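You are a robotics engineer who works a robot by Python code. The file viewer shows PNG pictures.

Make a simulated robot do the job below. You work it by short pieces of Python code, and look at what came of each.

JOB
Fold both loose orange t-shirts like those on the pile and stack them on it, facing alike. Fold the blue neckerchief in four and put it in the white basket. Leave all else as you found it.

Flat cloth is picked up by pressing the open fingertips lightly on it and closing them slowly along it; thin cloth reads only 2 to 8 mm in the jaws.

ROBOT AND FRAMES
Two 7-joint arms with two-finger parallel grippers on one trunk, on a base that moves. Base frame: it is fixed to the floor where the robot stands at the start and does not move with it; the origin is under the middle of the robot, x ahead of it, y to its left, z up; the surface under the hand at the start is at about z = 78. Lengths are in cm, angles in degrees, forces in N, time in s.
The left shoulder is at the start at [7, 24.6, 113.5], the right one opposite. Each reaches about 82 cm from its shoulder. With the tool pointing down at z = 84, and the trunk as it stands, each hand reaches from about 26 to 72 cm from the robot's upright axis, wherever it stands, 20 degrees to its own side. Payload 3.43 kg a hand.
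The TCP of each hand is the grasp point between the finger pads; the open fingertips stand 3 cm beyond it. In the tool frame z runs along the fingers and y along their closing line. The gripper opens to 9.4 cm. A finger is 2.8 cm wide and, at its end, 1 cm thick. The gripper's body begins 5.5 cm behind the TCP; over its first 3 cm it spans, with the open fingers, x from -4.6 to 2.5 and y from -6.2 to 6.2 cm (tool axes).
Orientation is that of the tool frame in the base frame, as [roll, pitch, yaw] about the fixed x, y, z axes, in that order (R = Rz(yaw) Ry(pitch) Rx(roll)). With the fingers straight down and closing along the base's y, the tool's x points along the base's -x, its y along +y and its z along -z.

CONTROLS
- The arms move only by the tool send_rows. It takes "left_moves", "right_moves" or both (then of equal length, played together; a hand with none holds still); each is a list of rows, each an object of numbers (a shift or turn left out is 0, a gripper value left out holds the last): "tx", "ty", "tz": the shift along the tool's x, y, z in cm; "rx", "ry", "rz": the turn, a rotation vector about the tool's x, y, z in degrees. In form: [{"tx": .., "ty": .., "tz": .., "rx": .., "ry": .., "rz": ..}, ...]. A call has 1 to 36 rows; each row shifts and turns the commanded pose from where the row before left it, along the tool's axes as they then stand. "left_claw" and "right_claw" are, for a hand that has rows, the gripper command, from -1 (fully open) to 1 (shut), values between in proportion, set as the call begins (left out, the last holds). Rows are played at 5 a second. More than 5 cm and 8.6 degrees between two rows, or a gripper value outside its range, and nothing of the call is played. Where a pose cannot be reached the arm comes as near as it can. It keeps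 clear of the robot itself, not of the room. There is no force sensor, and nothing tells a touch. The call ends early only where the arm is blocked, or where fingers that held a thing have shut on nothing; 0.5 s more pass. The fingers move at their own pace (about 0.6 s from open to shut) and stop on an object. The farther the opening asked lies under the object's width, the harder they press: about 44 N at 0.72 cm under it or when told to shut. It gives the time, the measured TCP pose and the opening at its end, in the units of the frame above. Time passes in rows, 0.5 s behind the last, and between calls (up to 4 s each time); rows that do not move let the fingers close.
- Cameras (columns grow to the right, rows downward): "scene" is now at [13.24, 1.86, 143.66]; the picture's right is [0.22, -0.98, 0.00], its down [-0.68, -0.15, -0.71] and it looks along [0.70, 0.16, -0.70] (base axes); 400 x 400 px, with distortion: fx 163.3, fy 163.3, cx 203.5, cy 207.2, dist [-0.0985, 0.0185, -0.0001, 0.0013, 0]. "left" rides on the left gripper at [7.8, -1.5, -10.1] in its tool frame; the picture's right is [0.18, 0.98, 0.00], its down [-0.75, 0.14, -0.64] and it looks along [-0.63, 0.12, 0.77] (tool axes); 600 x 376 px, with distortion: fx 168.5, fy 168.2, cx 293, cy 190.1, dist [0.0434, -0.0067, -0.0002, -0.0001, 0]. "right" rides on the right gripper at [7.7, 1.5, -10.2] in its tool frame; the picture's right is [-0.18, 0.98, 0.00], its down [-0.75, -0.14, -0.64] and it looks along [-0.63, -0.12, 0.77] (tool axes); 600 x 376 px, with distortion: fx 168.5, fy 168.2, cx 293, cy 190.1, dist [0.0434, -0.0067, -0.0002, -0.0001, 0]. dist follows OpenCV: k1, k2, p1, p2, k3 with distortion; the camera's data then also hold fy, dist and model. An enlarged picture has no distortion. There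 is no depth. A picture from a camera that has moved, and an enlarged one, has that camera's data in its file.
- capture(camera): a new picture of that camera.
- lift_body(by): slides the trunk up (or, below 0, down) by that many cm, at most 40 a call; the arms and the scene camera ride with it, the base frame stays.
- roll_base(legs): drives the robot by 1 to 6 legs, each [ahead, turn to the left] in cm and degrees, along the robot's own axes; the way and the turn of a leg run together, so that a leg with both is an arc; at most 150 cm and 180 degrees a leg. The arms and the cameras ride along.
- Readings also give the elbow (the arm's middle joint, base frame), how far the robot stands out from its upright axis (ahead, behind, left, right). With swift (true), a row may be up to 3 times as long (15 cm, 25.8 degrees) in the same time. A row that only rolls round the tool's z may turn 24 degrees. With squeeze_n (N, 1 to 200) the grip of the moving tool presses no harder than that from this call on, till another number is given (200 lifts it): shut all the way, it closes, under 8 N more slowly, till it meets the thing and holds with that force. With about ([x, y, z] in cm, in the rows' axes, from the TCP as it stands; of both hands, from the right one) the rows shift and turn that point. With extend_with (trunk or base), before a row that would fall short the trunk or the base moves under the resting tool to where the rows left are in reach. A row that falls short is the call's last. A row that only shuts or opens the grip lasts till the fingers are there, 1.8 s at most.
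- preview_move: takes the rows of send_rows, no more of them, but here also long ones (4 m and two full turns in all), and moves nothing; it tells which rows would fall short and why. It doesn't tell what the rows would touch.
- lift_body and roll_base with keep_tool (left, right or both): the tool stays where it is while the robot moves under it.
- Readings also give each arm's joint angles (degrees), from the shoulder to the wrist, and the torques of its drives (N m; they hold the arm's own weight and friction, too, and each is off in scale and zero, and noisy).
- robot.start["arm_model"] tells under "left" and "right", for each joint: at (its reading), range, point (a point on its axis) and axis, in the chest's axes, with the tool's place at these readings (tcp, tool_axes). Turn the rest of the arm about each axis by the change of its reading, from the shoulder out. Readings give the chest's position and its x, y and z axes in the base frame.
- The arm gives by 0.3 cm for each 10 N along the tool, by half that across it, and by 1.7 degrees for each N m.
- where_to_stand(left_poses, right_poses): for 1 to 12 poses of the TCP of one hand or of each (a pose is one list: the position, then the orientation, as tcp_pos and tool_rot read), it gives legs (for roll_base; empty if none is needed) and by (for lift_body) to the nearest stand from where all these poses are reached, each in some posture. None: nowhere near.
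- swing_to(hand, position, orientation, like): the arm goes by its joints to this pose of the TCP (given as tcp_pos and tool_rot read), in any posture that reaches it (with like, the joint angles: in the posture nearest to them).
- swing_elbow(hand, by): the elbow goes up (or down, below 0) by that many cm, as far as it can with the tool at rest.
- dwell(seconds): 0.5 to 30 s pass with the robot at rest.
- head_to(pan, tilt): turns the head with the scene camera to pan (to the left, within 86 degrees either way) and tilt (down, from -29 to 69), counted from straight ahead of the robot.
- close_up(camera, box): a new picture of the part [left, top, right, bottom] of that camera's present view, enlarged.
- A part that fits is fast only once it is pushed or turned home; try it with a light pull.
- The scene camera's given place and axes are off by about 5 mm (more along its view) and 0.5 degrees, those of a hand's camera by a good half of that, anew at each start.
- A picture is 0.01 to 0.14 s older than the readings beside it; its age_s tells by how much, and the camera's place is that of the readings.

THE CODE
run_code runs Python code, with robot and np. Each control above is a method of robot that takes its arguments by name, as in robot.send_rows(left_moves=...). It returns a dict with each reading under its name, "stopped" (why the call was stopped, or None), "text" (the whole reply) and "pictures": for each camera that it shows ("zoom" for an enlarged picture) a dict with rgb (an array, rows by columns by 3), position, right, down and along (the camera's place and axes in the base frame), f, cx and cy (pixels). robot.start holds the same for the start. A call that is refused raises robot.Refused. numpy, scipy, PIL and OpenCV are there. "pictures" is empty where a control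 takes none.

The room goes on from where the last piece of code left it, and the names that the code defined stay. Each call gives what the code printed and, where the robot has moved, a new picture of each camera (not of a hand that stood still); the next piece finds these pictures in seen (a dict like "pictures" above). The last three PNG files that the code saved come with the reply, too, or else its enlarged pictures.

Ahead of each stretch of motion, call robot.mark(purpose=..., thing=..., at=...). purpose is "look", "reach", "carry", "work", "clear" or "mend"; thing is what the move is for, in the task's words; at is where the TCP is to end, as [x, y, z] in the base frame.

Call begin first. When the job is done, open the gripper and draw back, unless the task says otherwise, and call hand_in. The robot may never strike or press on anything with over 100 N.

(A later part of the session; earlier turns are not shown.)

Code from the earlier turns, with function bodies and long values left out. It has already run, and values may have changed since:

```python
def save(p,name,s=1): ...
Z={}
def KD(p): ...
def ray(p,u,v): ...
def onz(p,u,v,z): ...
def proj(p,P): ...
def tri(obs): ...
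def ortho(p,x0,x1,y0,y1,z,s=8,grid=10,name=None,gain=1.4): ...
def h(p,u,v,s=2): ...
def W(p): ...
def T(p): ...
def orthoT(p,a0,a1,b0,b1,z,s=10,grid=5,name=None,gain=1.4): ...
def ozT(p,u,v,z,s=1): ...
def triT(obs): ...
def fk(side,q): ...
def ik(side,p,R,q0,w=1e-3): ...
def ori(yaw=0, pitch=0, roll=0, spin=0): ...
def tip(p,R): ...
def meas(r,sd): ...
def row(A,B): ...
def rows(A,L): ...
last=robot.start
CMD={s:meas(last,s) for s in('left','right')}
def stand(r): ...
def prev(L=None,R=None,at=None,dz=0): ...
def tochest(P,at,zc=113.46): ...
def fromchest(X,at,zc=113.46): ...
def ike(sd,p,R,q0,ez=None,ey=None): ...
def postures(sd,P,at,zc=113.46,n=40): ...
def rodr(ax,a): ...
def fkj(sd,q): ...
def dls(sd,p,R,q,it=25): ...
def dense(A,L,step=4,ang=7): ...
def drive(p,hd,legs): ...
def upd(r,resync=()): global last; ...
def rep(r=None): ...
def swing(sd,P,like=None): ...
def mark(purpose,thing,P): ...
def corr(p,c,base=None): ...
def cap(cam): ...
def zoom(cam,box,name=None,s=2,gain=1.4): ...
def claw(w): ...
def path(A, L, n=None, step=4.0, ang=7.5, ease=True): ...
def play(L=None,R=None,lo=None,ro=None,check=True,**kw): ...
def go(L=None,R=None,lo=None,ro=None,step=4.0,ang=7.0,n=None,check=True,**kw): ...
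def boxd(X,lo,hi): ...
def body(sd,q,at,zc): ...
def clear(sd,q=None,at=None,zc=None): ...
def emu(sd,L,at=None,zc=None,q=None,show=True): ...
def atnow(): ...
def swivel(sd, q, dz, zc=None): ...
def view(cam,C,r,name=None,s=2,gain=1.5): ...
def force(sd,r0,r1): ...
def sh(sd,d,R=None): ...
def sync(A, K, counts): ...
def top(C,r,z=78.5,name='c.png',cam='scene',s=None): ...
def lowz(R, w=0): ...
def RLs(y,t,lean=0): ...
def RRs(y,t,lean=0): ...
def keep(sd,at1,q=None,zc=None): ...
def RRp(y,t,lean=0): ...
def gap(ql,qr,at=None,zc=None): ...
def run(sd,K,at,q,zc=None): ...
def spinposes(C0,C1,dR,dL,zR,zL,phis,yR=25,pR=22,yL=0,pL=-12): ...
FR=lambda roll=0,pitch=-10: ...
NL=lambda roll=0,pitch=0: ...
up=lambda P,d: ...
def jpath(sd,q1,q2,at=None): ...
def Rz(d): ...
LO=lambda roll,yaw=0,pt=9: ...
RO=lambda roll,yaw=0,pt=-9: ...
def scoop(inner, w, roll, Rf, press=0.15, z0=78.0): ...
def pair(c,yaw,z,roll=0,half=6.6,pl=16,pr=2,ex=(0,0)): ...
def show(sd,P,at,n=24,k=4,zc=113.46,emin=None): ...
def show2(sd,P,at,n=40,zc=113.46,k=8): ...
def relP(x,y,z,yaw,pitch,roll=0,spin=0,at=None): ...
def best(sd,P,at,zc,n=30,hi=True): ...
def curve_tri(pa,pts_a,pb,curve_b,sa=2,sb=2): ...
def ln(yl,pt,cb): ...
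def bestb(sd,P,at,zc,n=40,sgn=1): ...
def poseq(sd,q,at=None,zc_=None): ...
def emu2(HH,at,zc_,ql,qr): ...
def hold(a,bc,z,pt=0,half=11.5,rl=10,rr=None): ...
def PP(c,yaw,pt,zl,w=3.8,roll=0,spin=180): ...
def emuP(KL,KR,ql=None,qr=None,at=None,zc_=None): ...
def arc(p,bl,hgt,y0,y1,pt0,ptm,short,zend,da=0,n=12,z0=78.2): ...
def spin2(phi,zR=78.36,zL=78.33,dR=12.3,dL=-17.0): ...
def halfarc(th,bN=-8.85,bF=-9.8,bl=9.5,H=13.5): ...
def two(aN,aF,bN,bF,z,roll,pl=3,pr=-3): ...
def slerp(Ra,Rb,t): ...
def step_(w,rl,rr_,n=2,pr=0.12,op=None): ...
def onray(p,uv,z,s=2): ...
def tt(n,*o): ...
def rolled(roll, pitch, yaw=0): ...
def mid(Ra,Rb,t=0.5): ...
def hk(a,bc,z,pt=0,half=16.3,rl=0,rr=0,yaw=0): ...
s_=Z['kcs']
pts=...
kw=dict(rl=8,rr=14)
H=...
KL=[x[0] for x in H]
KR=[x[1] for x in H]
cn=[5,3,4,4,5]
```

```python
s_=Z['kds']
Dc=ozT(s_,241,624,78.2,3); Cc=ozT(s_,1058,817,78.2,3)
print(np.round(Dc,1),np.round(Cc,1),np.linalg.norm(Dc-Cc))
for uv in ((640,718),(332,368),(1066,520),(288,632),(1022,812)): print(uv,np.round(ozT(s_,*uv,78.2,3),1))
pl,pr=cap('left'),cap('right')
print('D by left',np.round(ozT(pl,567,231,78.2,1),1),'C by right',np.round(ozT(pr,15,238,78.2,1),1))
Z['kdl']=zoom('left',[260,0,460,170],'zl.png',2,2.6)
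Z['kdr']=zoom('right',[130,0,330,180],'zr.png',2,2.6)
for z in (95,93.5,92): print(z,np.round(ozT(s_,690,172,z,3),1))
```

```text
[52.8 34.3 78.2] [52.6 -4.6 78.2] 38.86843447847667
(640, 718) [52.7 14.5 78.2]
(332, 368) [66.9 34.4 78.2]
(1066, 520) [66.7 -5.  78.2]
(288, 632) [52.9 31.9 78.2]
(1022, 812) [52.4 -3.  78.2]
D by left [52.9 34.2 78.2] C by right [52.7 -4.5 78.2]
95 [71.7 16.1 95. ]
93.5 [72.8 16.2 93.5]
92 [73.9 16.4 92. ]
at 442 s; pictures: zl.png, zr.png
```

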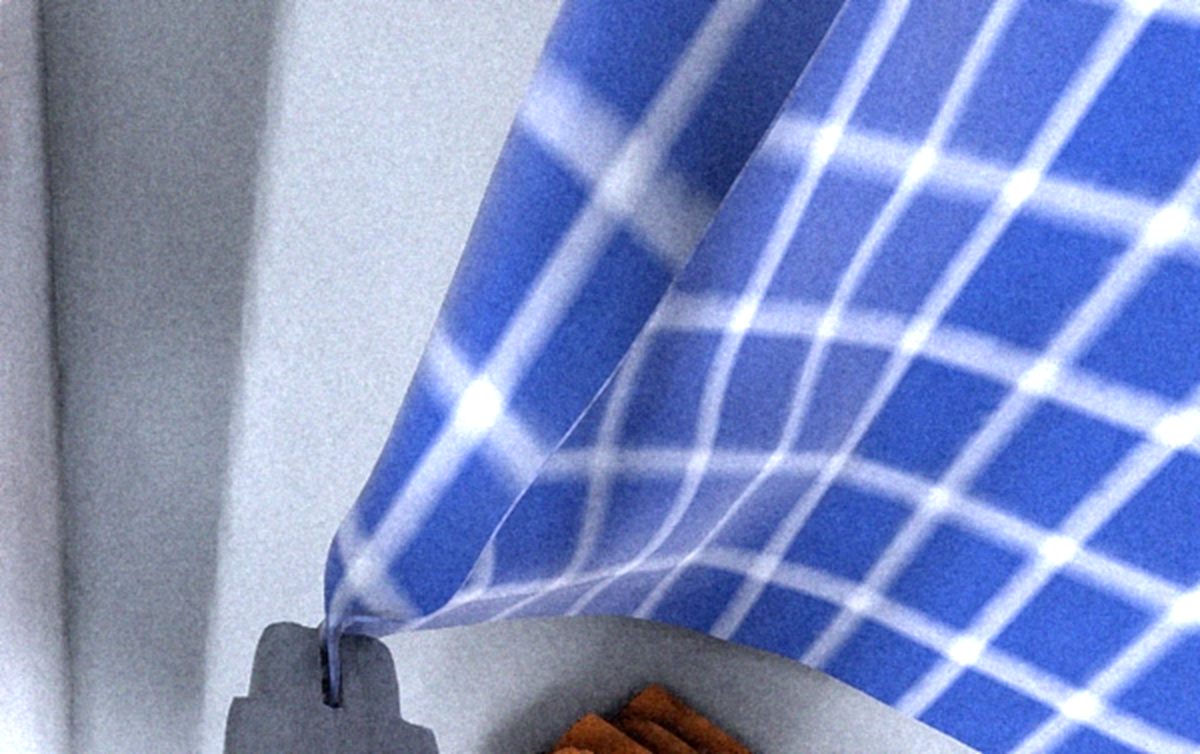

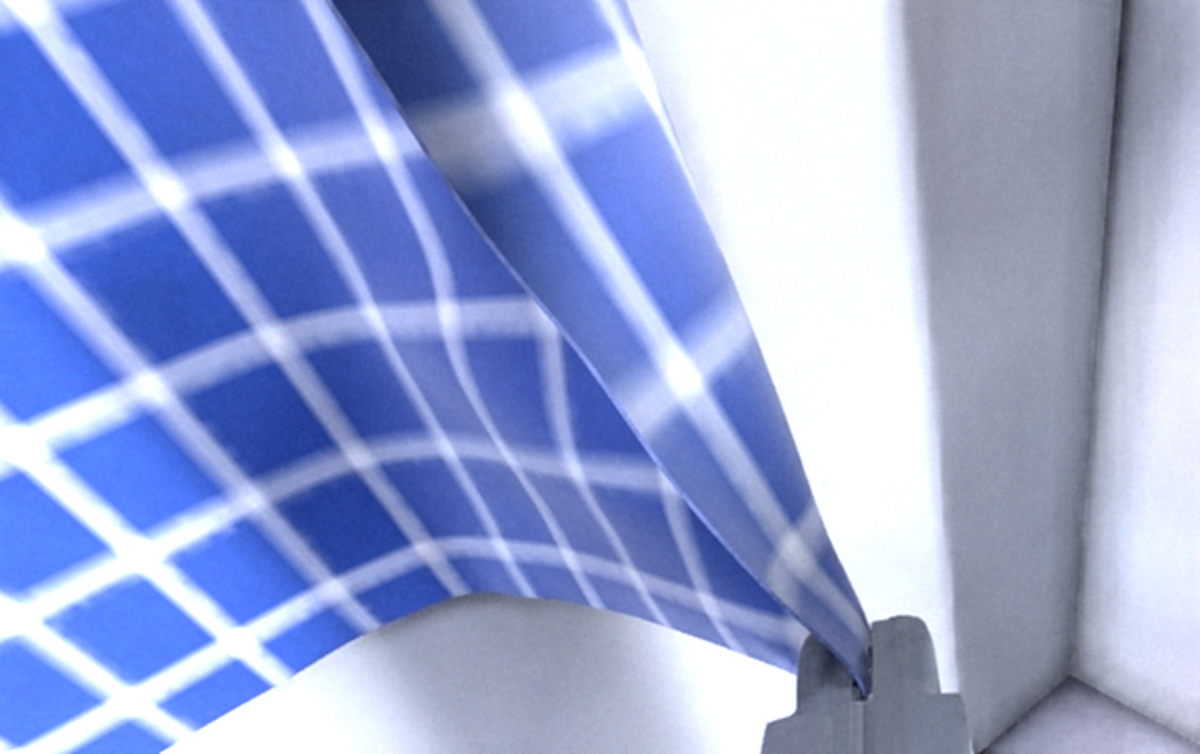

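```python
kw=dict(rl=5,rr=9)
H=[hk(73,14.85,95.8,37,half=18.0,**kw),hk(67,14.85,94,35,half=18.2,**kw)]
H2=[hk(62,14.85,89,38,half=18.2,**kw),hk(57.5,14.85,83.5,42,half=18.2,**kw),hk(55,14.85,80.4,45,half=18.2,**kw)]
emuP([x[0] for x in H+H2],[x[1] for x in H+H2])
mark('work','blue neckerchief',H2[-1][1])
play(sync(CMD['left'],[x[0] for x in H],[4,4]),sync(CMD['right'],[x[1] for x in H],[4,4]))
rep()
Z['kds']=view('scene',[64,15,82],22,'zs.png',3,1.7)
Z['kdl']=zoom('left',[240,0,480,190],'zl.png',2,2.4)
Z['kdr']=zoom('right',[110,0,350,190],'zr.png',2,2.4)
```

```text
[73. 33. 96.] [ 95.  49.  63. 107.  27.  68. -30.] | [73. -3. 96.] [118.  13.  34. 101.  49.  54.   1.] gap 11.2 shelf 7.8 7.8 wall 11.1 [0.0, 0.0]
[67. 33. 94.] [ 95.  55.  60. 118.  21.  72. -26.] | [67. -3. 94.] [120.  13.  33. 112.  43.  58.   9.] gap 11.6 shelf 13.3 13.3 wall 10.6 [0.0, 0.0]
[62. 33. 89.] [ 88.  57.  55. 124.   2.  74. -14.] | [62. -3. 89.] [113.   9.  30. 118.  26.  67.  25.] gap 11.6 shelf 20.9 20.9 wall 12.5 [0.0, 0.0]
[58. 33. 84.] [ 78.  55.  50. 124. -18.  78.  -2.] | [58. -3. 84.] [102.   2.  26. 117.  11.  78.  37.] gap 11.6 shelf 28.6 24.9 wall 15.7 [0.0, 0.0]
[55. 33. 80.] [ 72.  52.  48. 121. -30.  82.   4.] | [55. -3. 80.] [ 95.  -3.  23. 115.   5.  86.  41.] gap 11.6 shelf 33.1 23.9 wall 15.7 [0.0, 0.0]
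l tip [66.85 32.95 94.11] d [-0.14 -0.11  0.11] ang 0.3 op 0.17 q [ 96.  56.  60. 119.  21.  72. -26.] elb [ 39.  57. 126.] tq [15.56, 0.04, 6.36, 1.65]
r tip [66.78 -3.38 94.1 ] d [-0.22 -0.03  0.1 ] ang 0.4 op 0.17 q [120.  13.  34. 112.  43.  59.   9.] elb [ 46. -20. 138.] tq [15.35, 1.37, 3.86, -3.35]
t 444.0 stand (array([13.03, 10.35]), np.float64(0.10000000000000053)) zc 125.75 out [55.0, 27.0, 55.0, 36.0] stopped None
at 444 s; pictures: scene, right, left, zs.png, zl.png, zr.png
```

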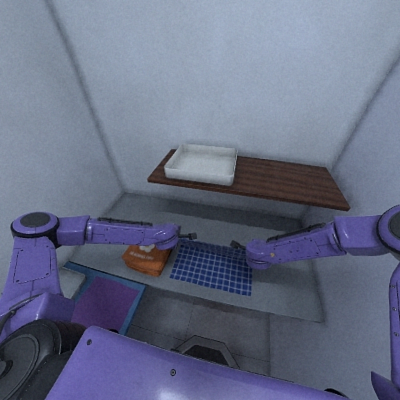

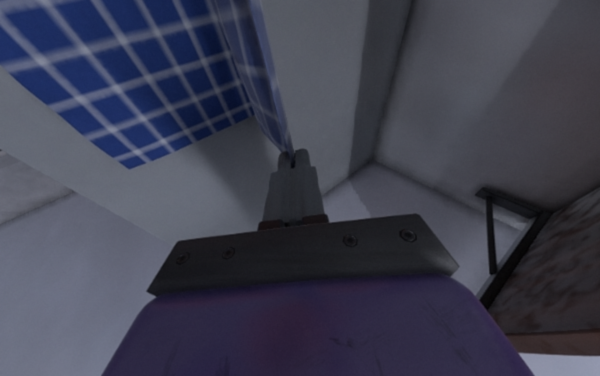

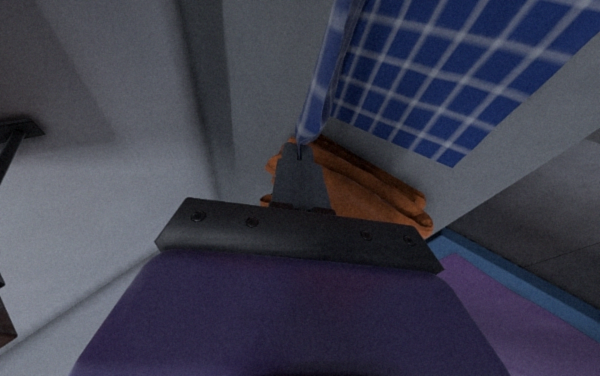

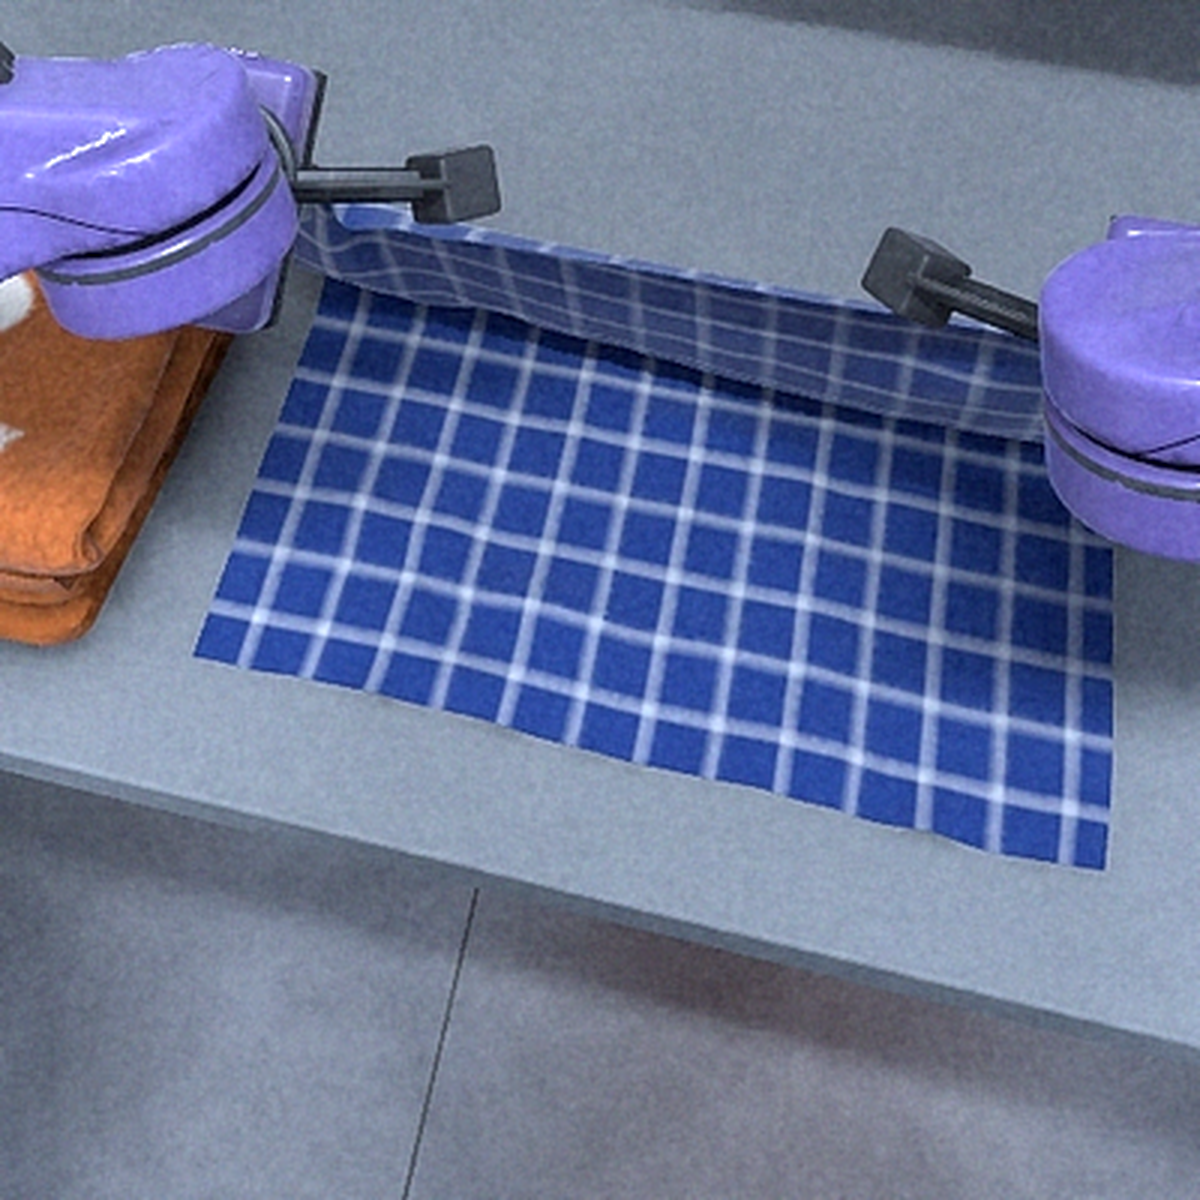

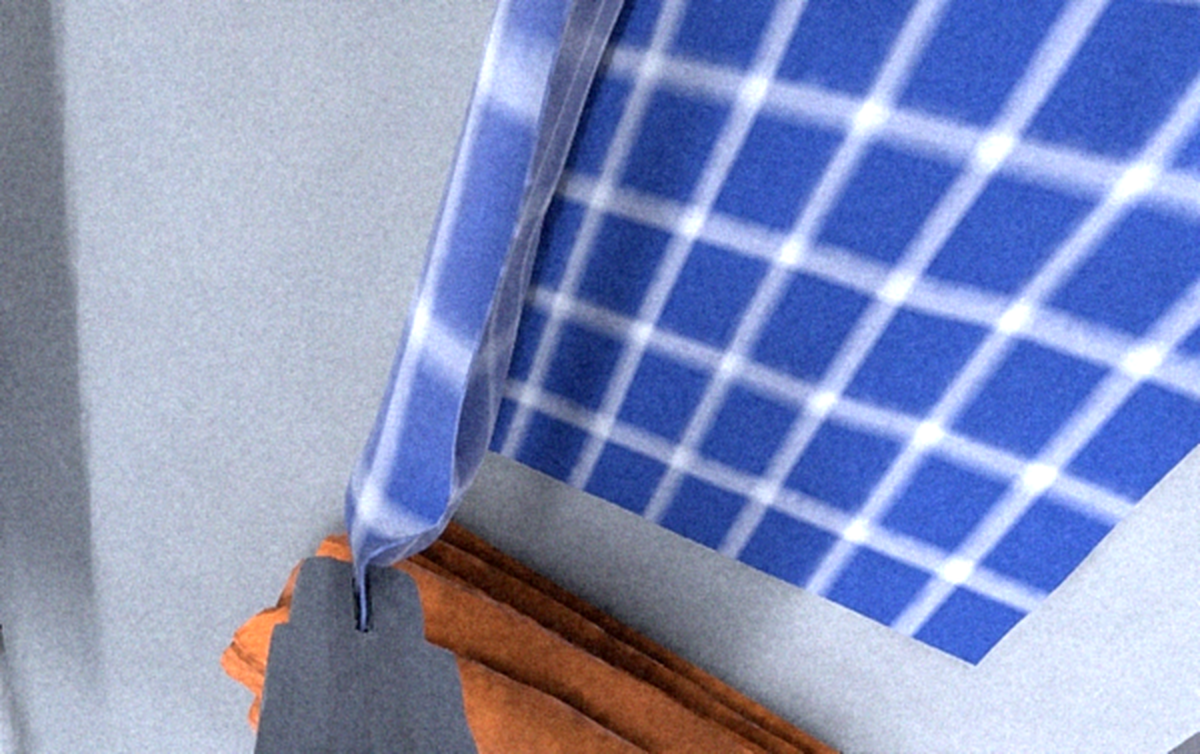

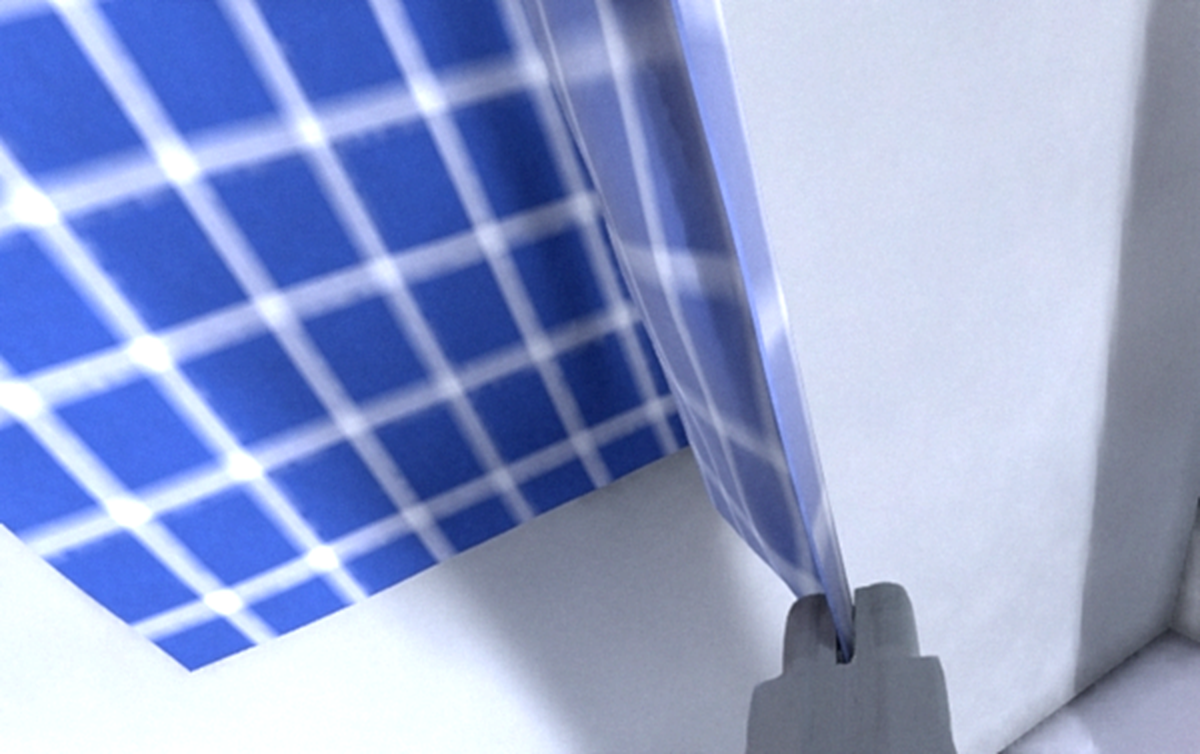

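```python
def intool(p,side,u,v,y=0,s=2):
    P=meas(last,side); o=T(p['position']); X=ozT(p,u,v,50,s); d=X-o
    oo=P[1].T@(o-(P[0]+3*P[1][:,2])); dd=P[1].T@d
    return oo,dd/np.linalg.norm(dd)
zl=zoom('left',[270,95,345,170],'zl.png',2,2.8); zr=zoom('right',[255,100,330,175],'zr.png',2,2.8)
zs=view('scene',[67,30,94],5,'zs.png',2,2.0)
print(last['left_joint torques'],last['right_joint torques'])
```

```text
[15.56, 0.04, 6.36, 1.65, -0.21, -0.14, 0.05] [15.35, 1.37, 3.86, -3.35, -0.35, 0.26, -0.11]
at 444 s; pictures: zl.png, zr.png, zs.png
```

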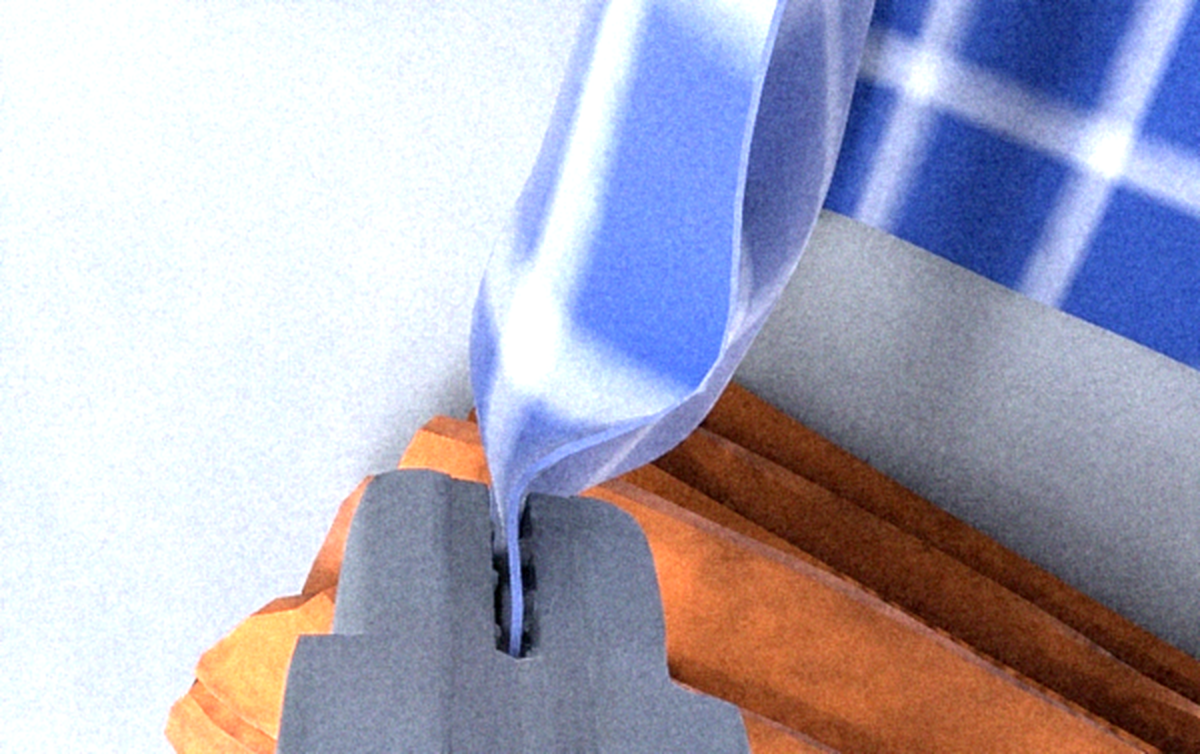

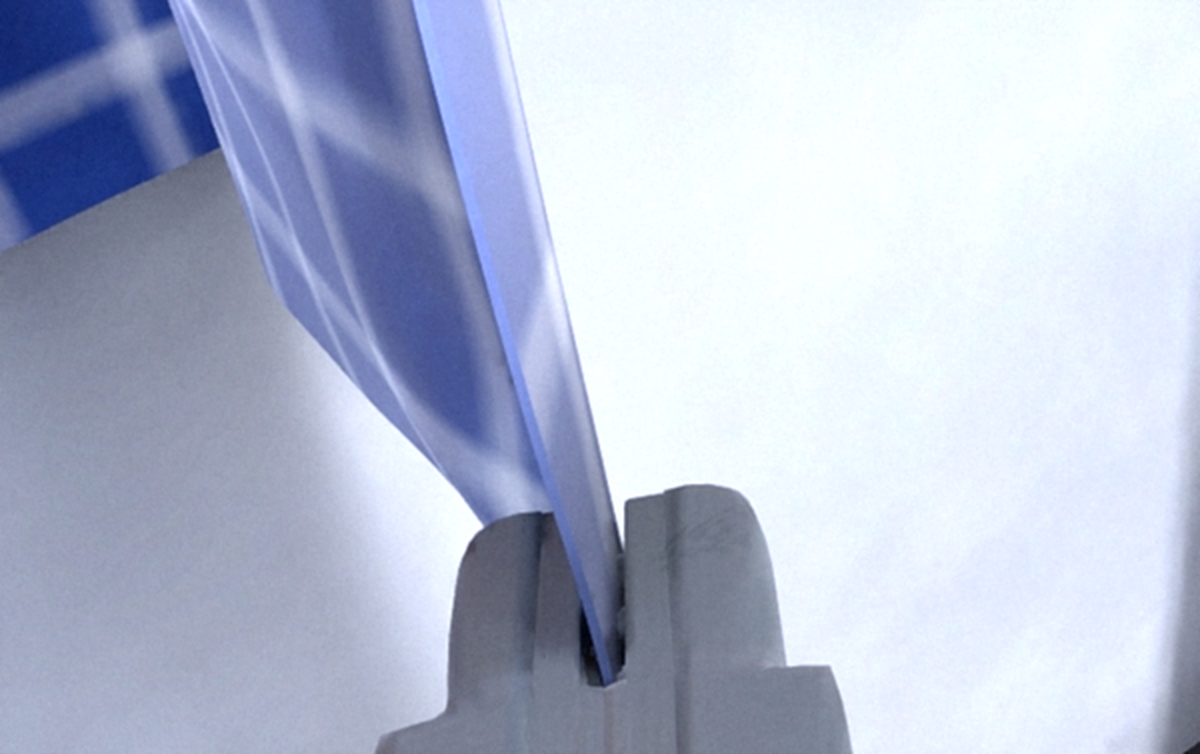

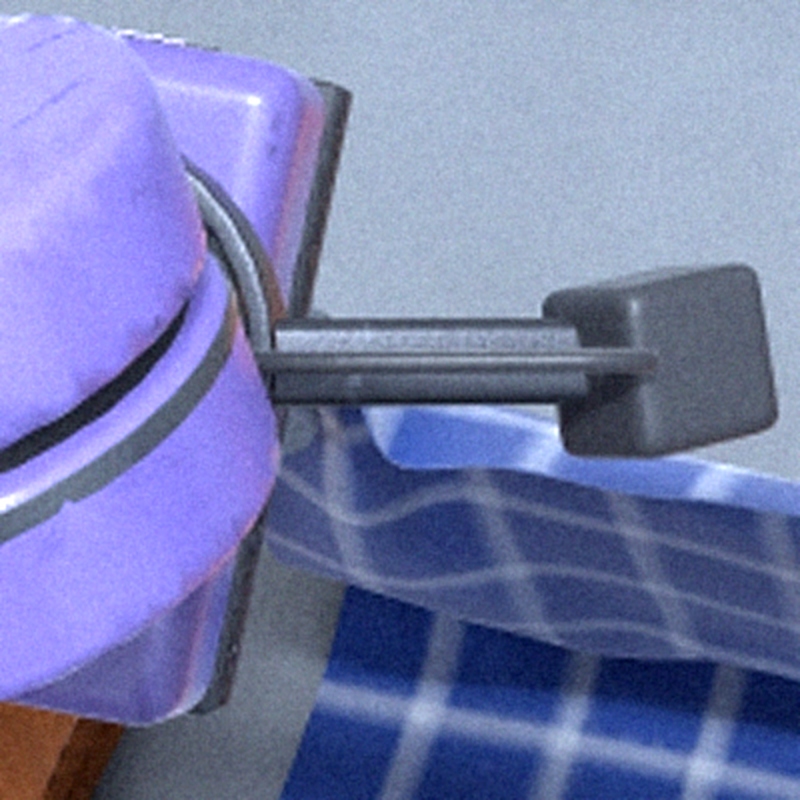

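```python
H2=[hk(61.5,14.85,89.5,38,half=18.25,**kw),hk(56.8,14.85,84.6,42,half=18.25,**kw),hk(55.0,14.85,81.8,45,half=18.25,**kw),hk(55.1,14.85,80.6,45,half=18.25,**kw)]
cn=[4,4,3,2]
play(sync(CMD['left'],[x[0] for x in H2],cn),sync(CMD['right'],[x[1] for x in H2],cn))
rep()
Z['kes']=view('scene',[62,15,79],22,'zs.png',3,1.7)
Z['kel']=zoom('left',[190,0,450,200],'zl.png',2,2.2)
Z['ker']=zoom('right',[150,0,410,200],'zr.png',2,2.2)
```

```text
l tip [55.   33.02 80.71] d [-0.1  -0.08  0.11] ang 0.2 op 0.17 q [ 72.  53.  48. 122. -30.  82.   4.] elb [ 38.  56. 118.] tq [11.26, 1.75, 3.77, 5.5]
r tip [54.93 -3.37 80.73] d [-0.17  0.03  0.13] ang 0.1 op 0.17 q [ 96.  -3.  23. 116.   5.  86.  41.] elb [ 49. -12. 126.] tq [12.51, 0.8, 1.95, 0.29]
t 447.4 stand (array([13.03, 10.35]), np.float64(0.10000000000000053)) zc 125.86 out [43.0, 27.0, 54.0, 31.0] stopped None
at 448 s; pictures: scene, right, left, zs.png, zl.png, zr.png
```

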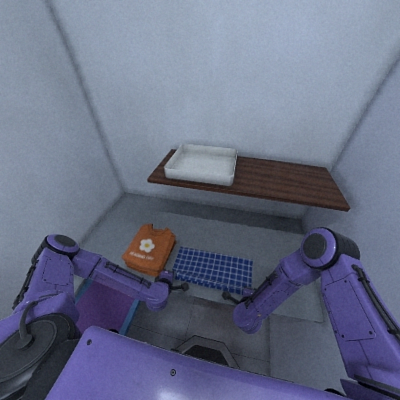

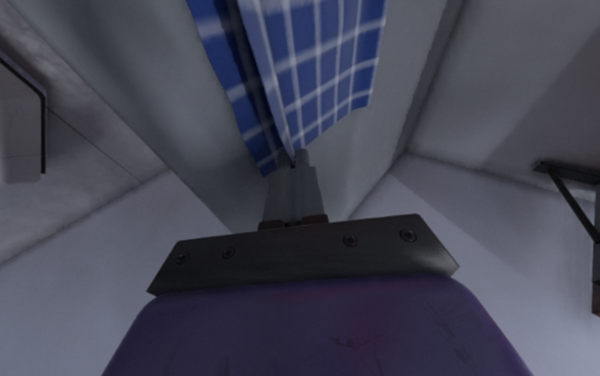

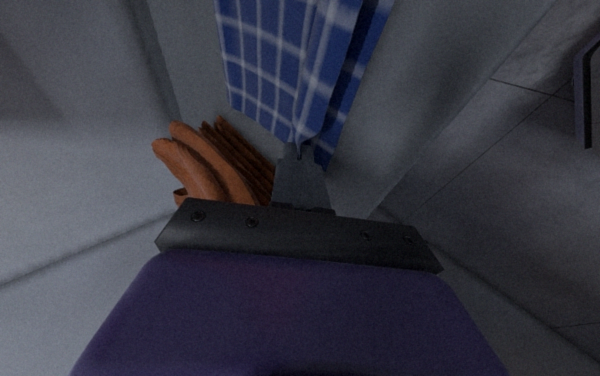

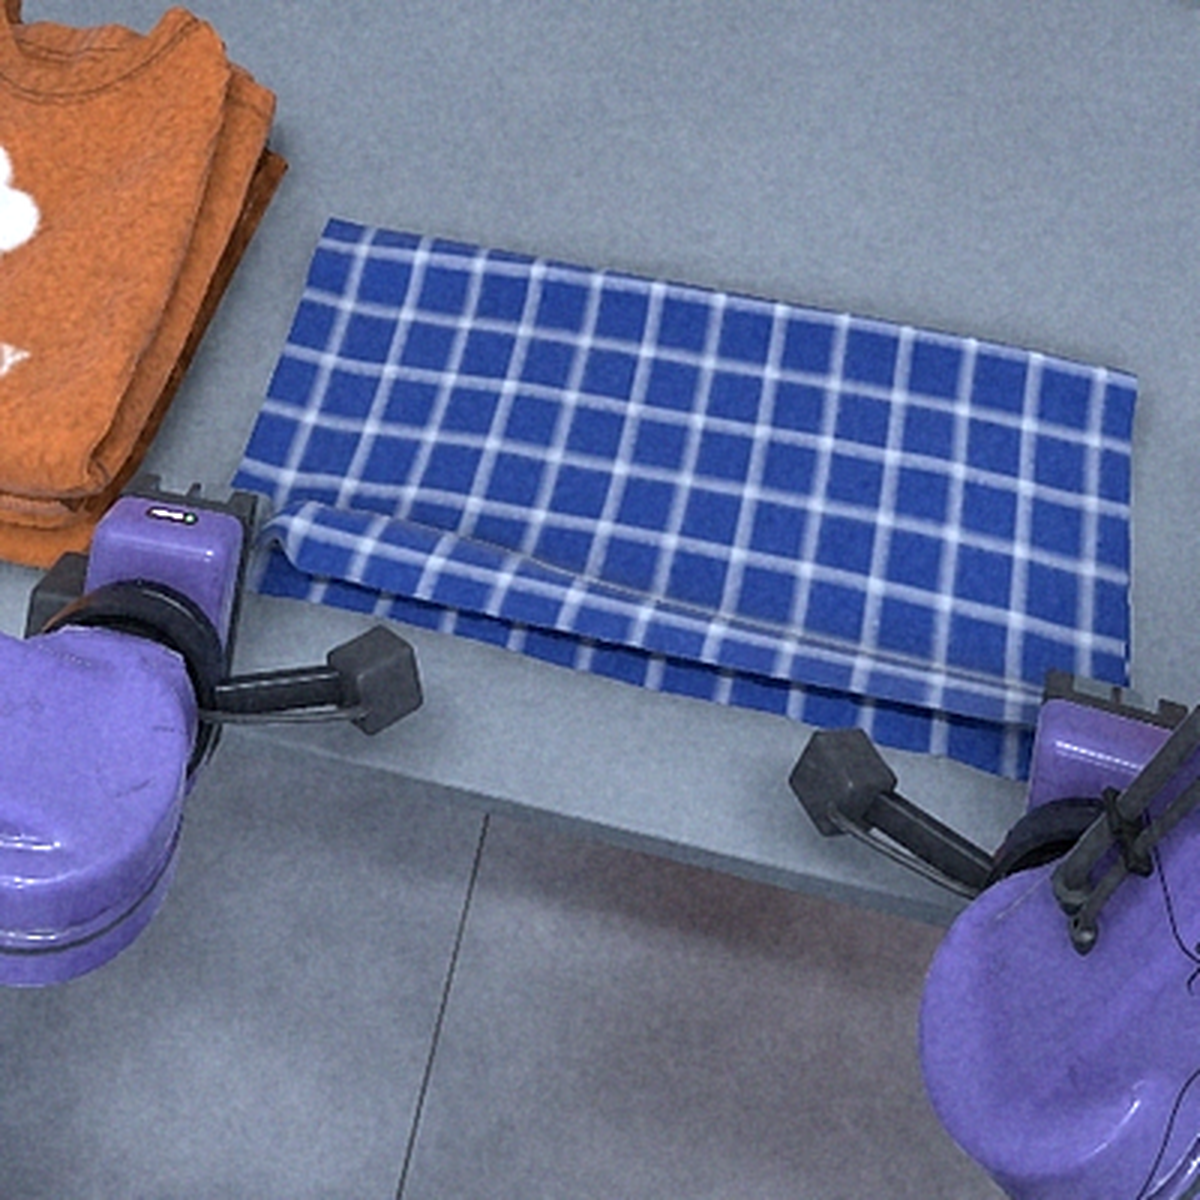

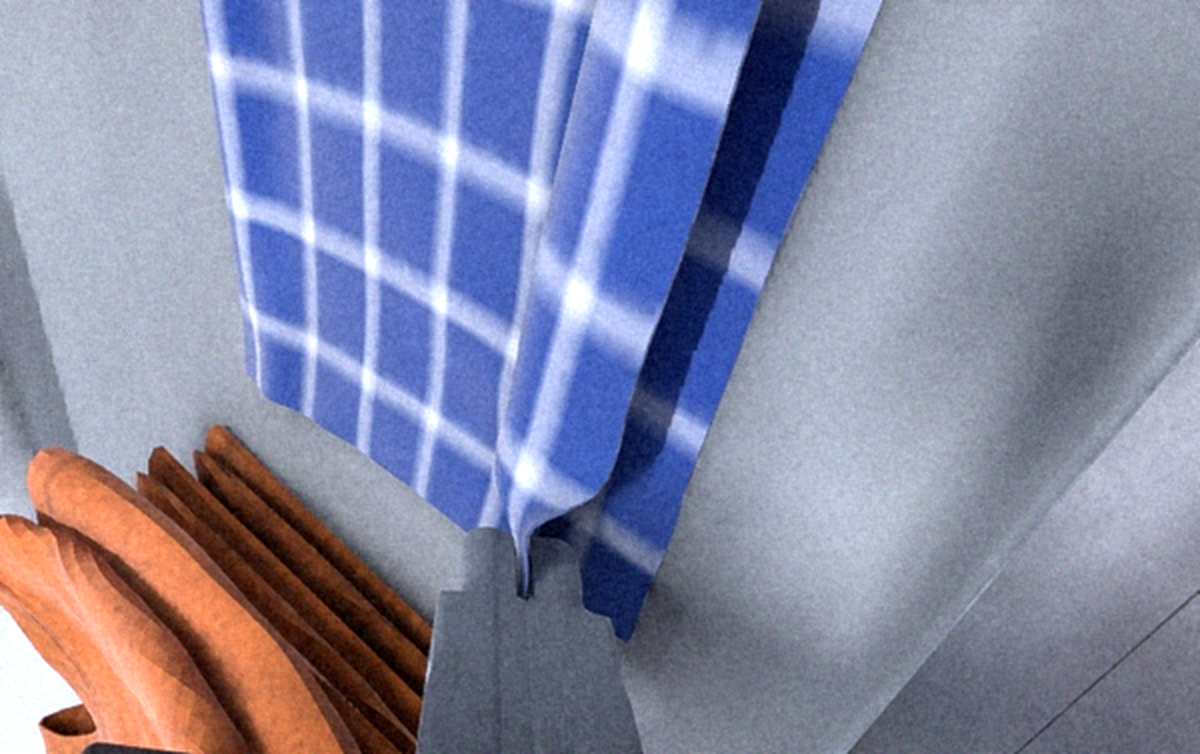

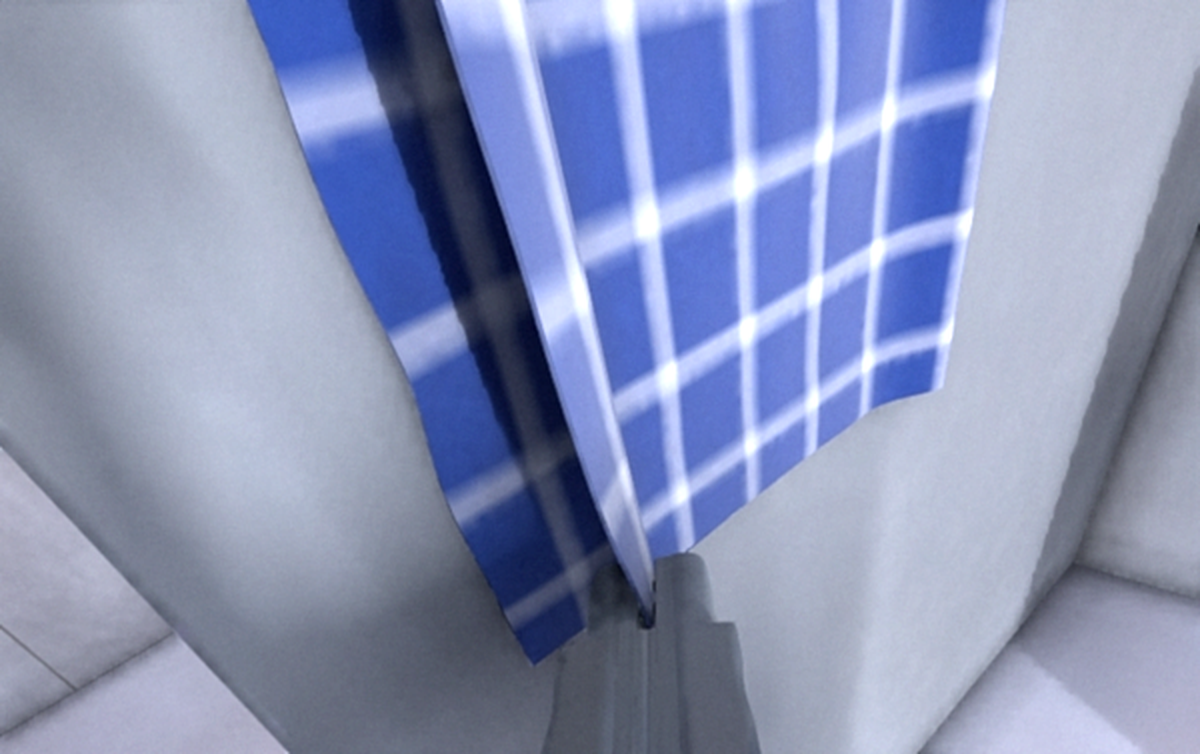

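```python
s_=Z['kes']
for name,col in (('mid',[(720,305),(713,363),(705,423),(698,484),(688,542)]),('left',[(358,250),(345,305),(330,361),(315,418),(292,476)]),('right',[(1098,380),(1095,440),(1092,508),(1088,572),(1085,642)])):
    print(name,[np.round(ozT(s_,u,v,78.6,3)[:2],1).tolist() for u,v in col])
print('lower edge',[np.round(ozT(s_,u,v,78.2,3)[:2],1).tolist() for u,v in ((315,602),(655,690),(1010,778))])
print('crease',[np.round(ozT(s_,u,v,79.3,3)[:2],1).tolist() for u,v in ((328,218),(720,294),(1138,376))])
p=Z['kds']; print('lower stripes',[np.round(ozT(p,u,v,78.2,3)[:2],1).tolist() for u,v in ((648,713),(661,647),(672,585),(683,520),(694,463),(703,405))])
```

```text
mid [[70.2, 14.4], [67.2, 14.3], [64.2, 14.2], [61.3, 14.0], [58.7, 14.0]]
left [[69.4, 32.3], [66.4, 32.1], [63.5, 31.9], [60.6, 31.7], [57.8, 31.8]]
right [[70.2, -3.4], [67.2, -3.3], [64.0, -3.2], [61.1, -3.1], [58.1, -3.0]]
lower edge [[52.9, 29.2], [52.5, 14.3], [52.3, -0.2]]
crease [[70.4, 34.1], [70.4, 14.5], [70.4, -5.1]]
lower stripes [[54.7, 14.5], [57.5, 14.4], [60.3, 14.4], [63.4, 14.4], [66.3, 14.4], [69.3, 14.5]]
at 448 s; pictures: none, as the robot has not moved
```

```python
H3=[hk(54.6,14.85,80.6,45,half=18.25,**kw),hk(51.2,14.85,82.6,45,half=18.25,**kw),hk(48.5,14.85,87,40,half=17,**kw)]
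mark('clear','blue neckerchief',H3[-1][1])
go([H3[0][0]],[H3[0][1]],lo=2.4,ro=2.4,n=2)
play(sync(CMD['left'],[x[0] for x in H3[1:]],[4,3]),sync(CMD['right'],[x[1] for x in H3[1:]],[4,3]))
rep()
Z['kes']=view('scene',[62,15,79],22,'zs.png',3,1.7)
Z['kel']=zoom('left',[130,0,390,200],'zl.png',2,2.2)
Z['ker']=zoom('right',[210,0,470,200],'zr.png',2,2.2)
```

```text
l tip [48.34 31.79 87.11] d [-0.16 -0.05  0.11] ang 0.2 op 2.38 q [ 80.  61.  44. 142. -29.  94.  -7.] elb [ 35.  59. 121.] tq [8.82, 0.85, 3.19, 7.11]
r tip [48.3  -2.15 87.17] d [-0.2  -0.01  0.17] ang 0.3 op 2.38 q [106.  -3.  32. 133.  13.  91.  39.] elb [ 48. -12. 131.] tq [10.87, 0.54, 2.78, 0.64]
t 450.3 stand (array([13.03, 10.35]), np.float64(0.10000000000000053)) zc 125.72 out [43.0, 27.0, 56.0, 31.0] stopped None
at 450 s; pictures: scene, right, left, zs.png, zl.png, zr.png
```

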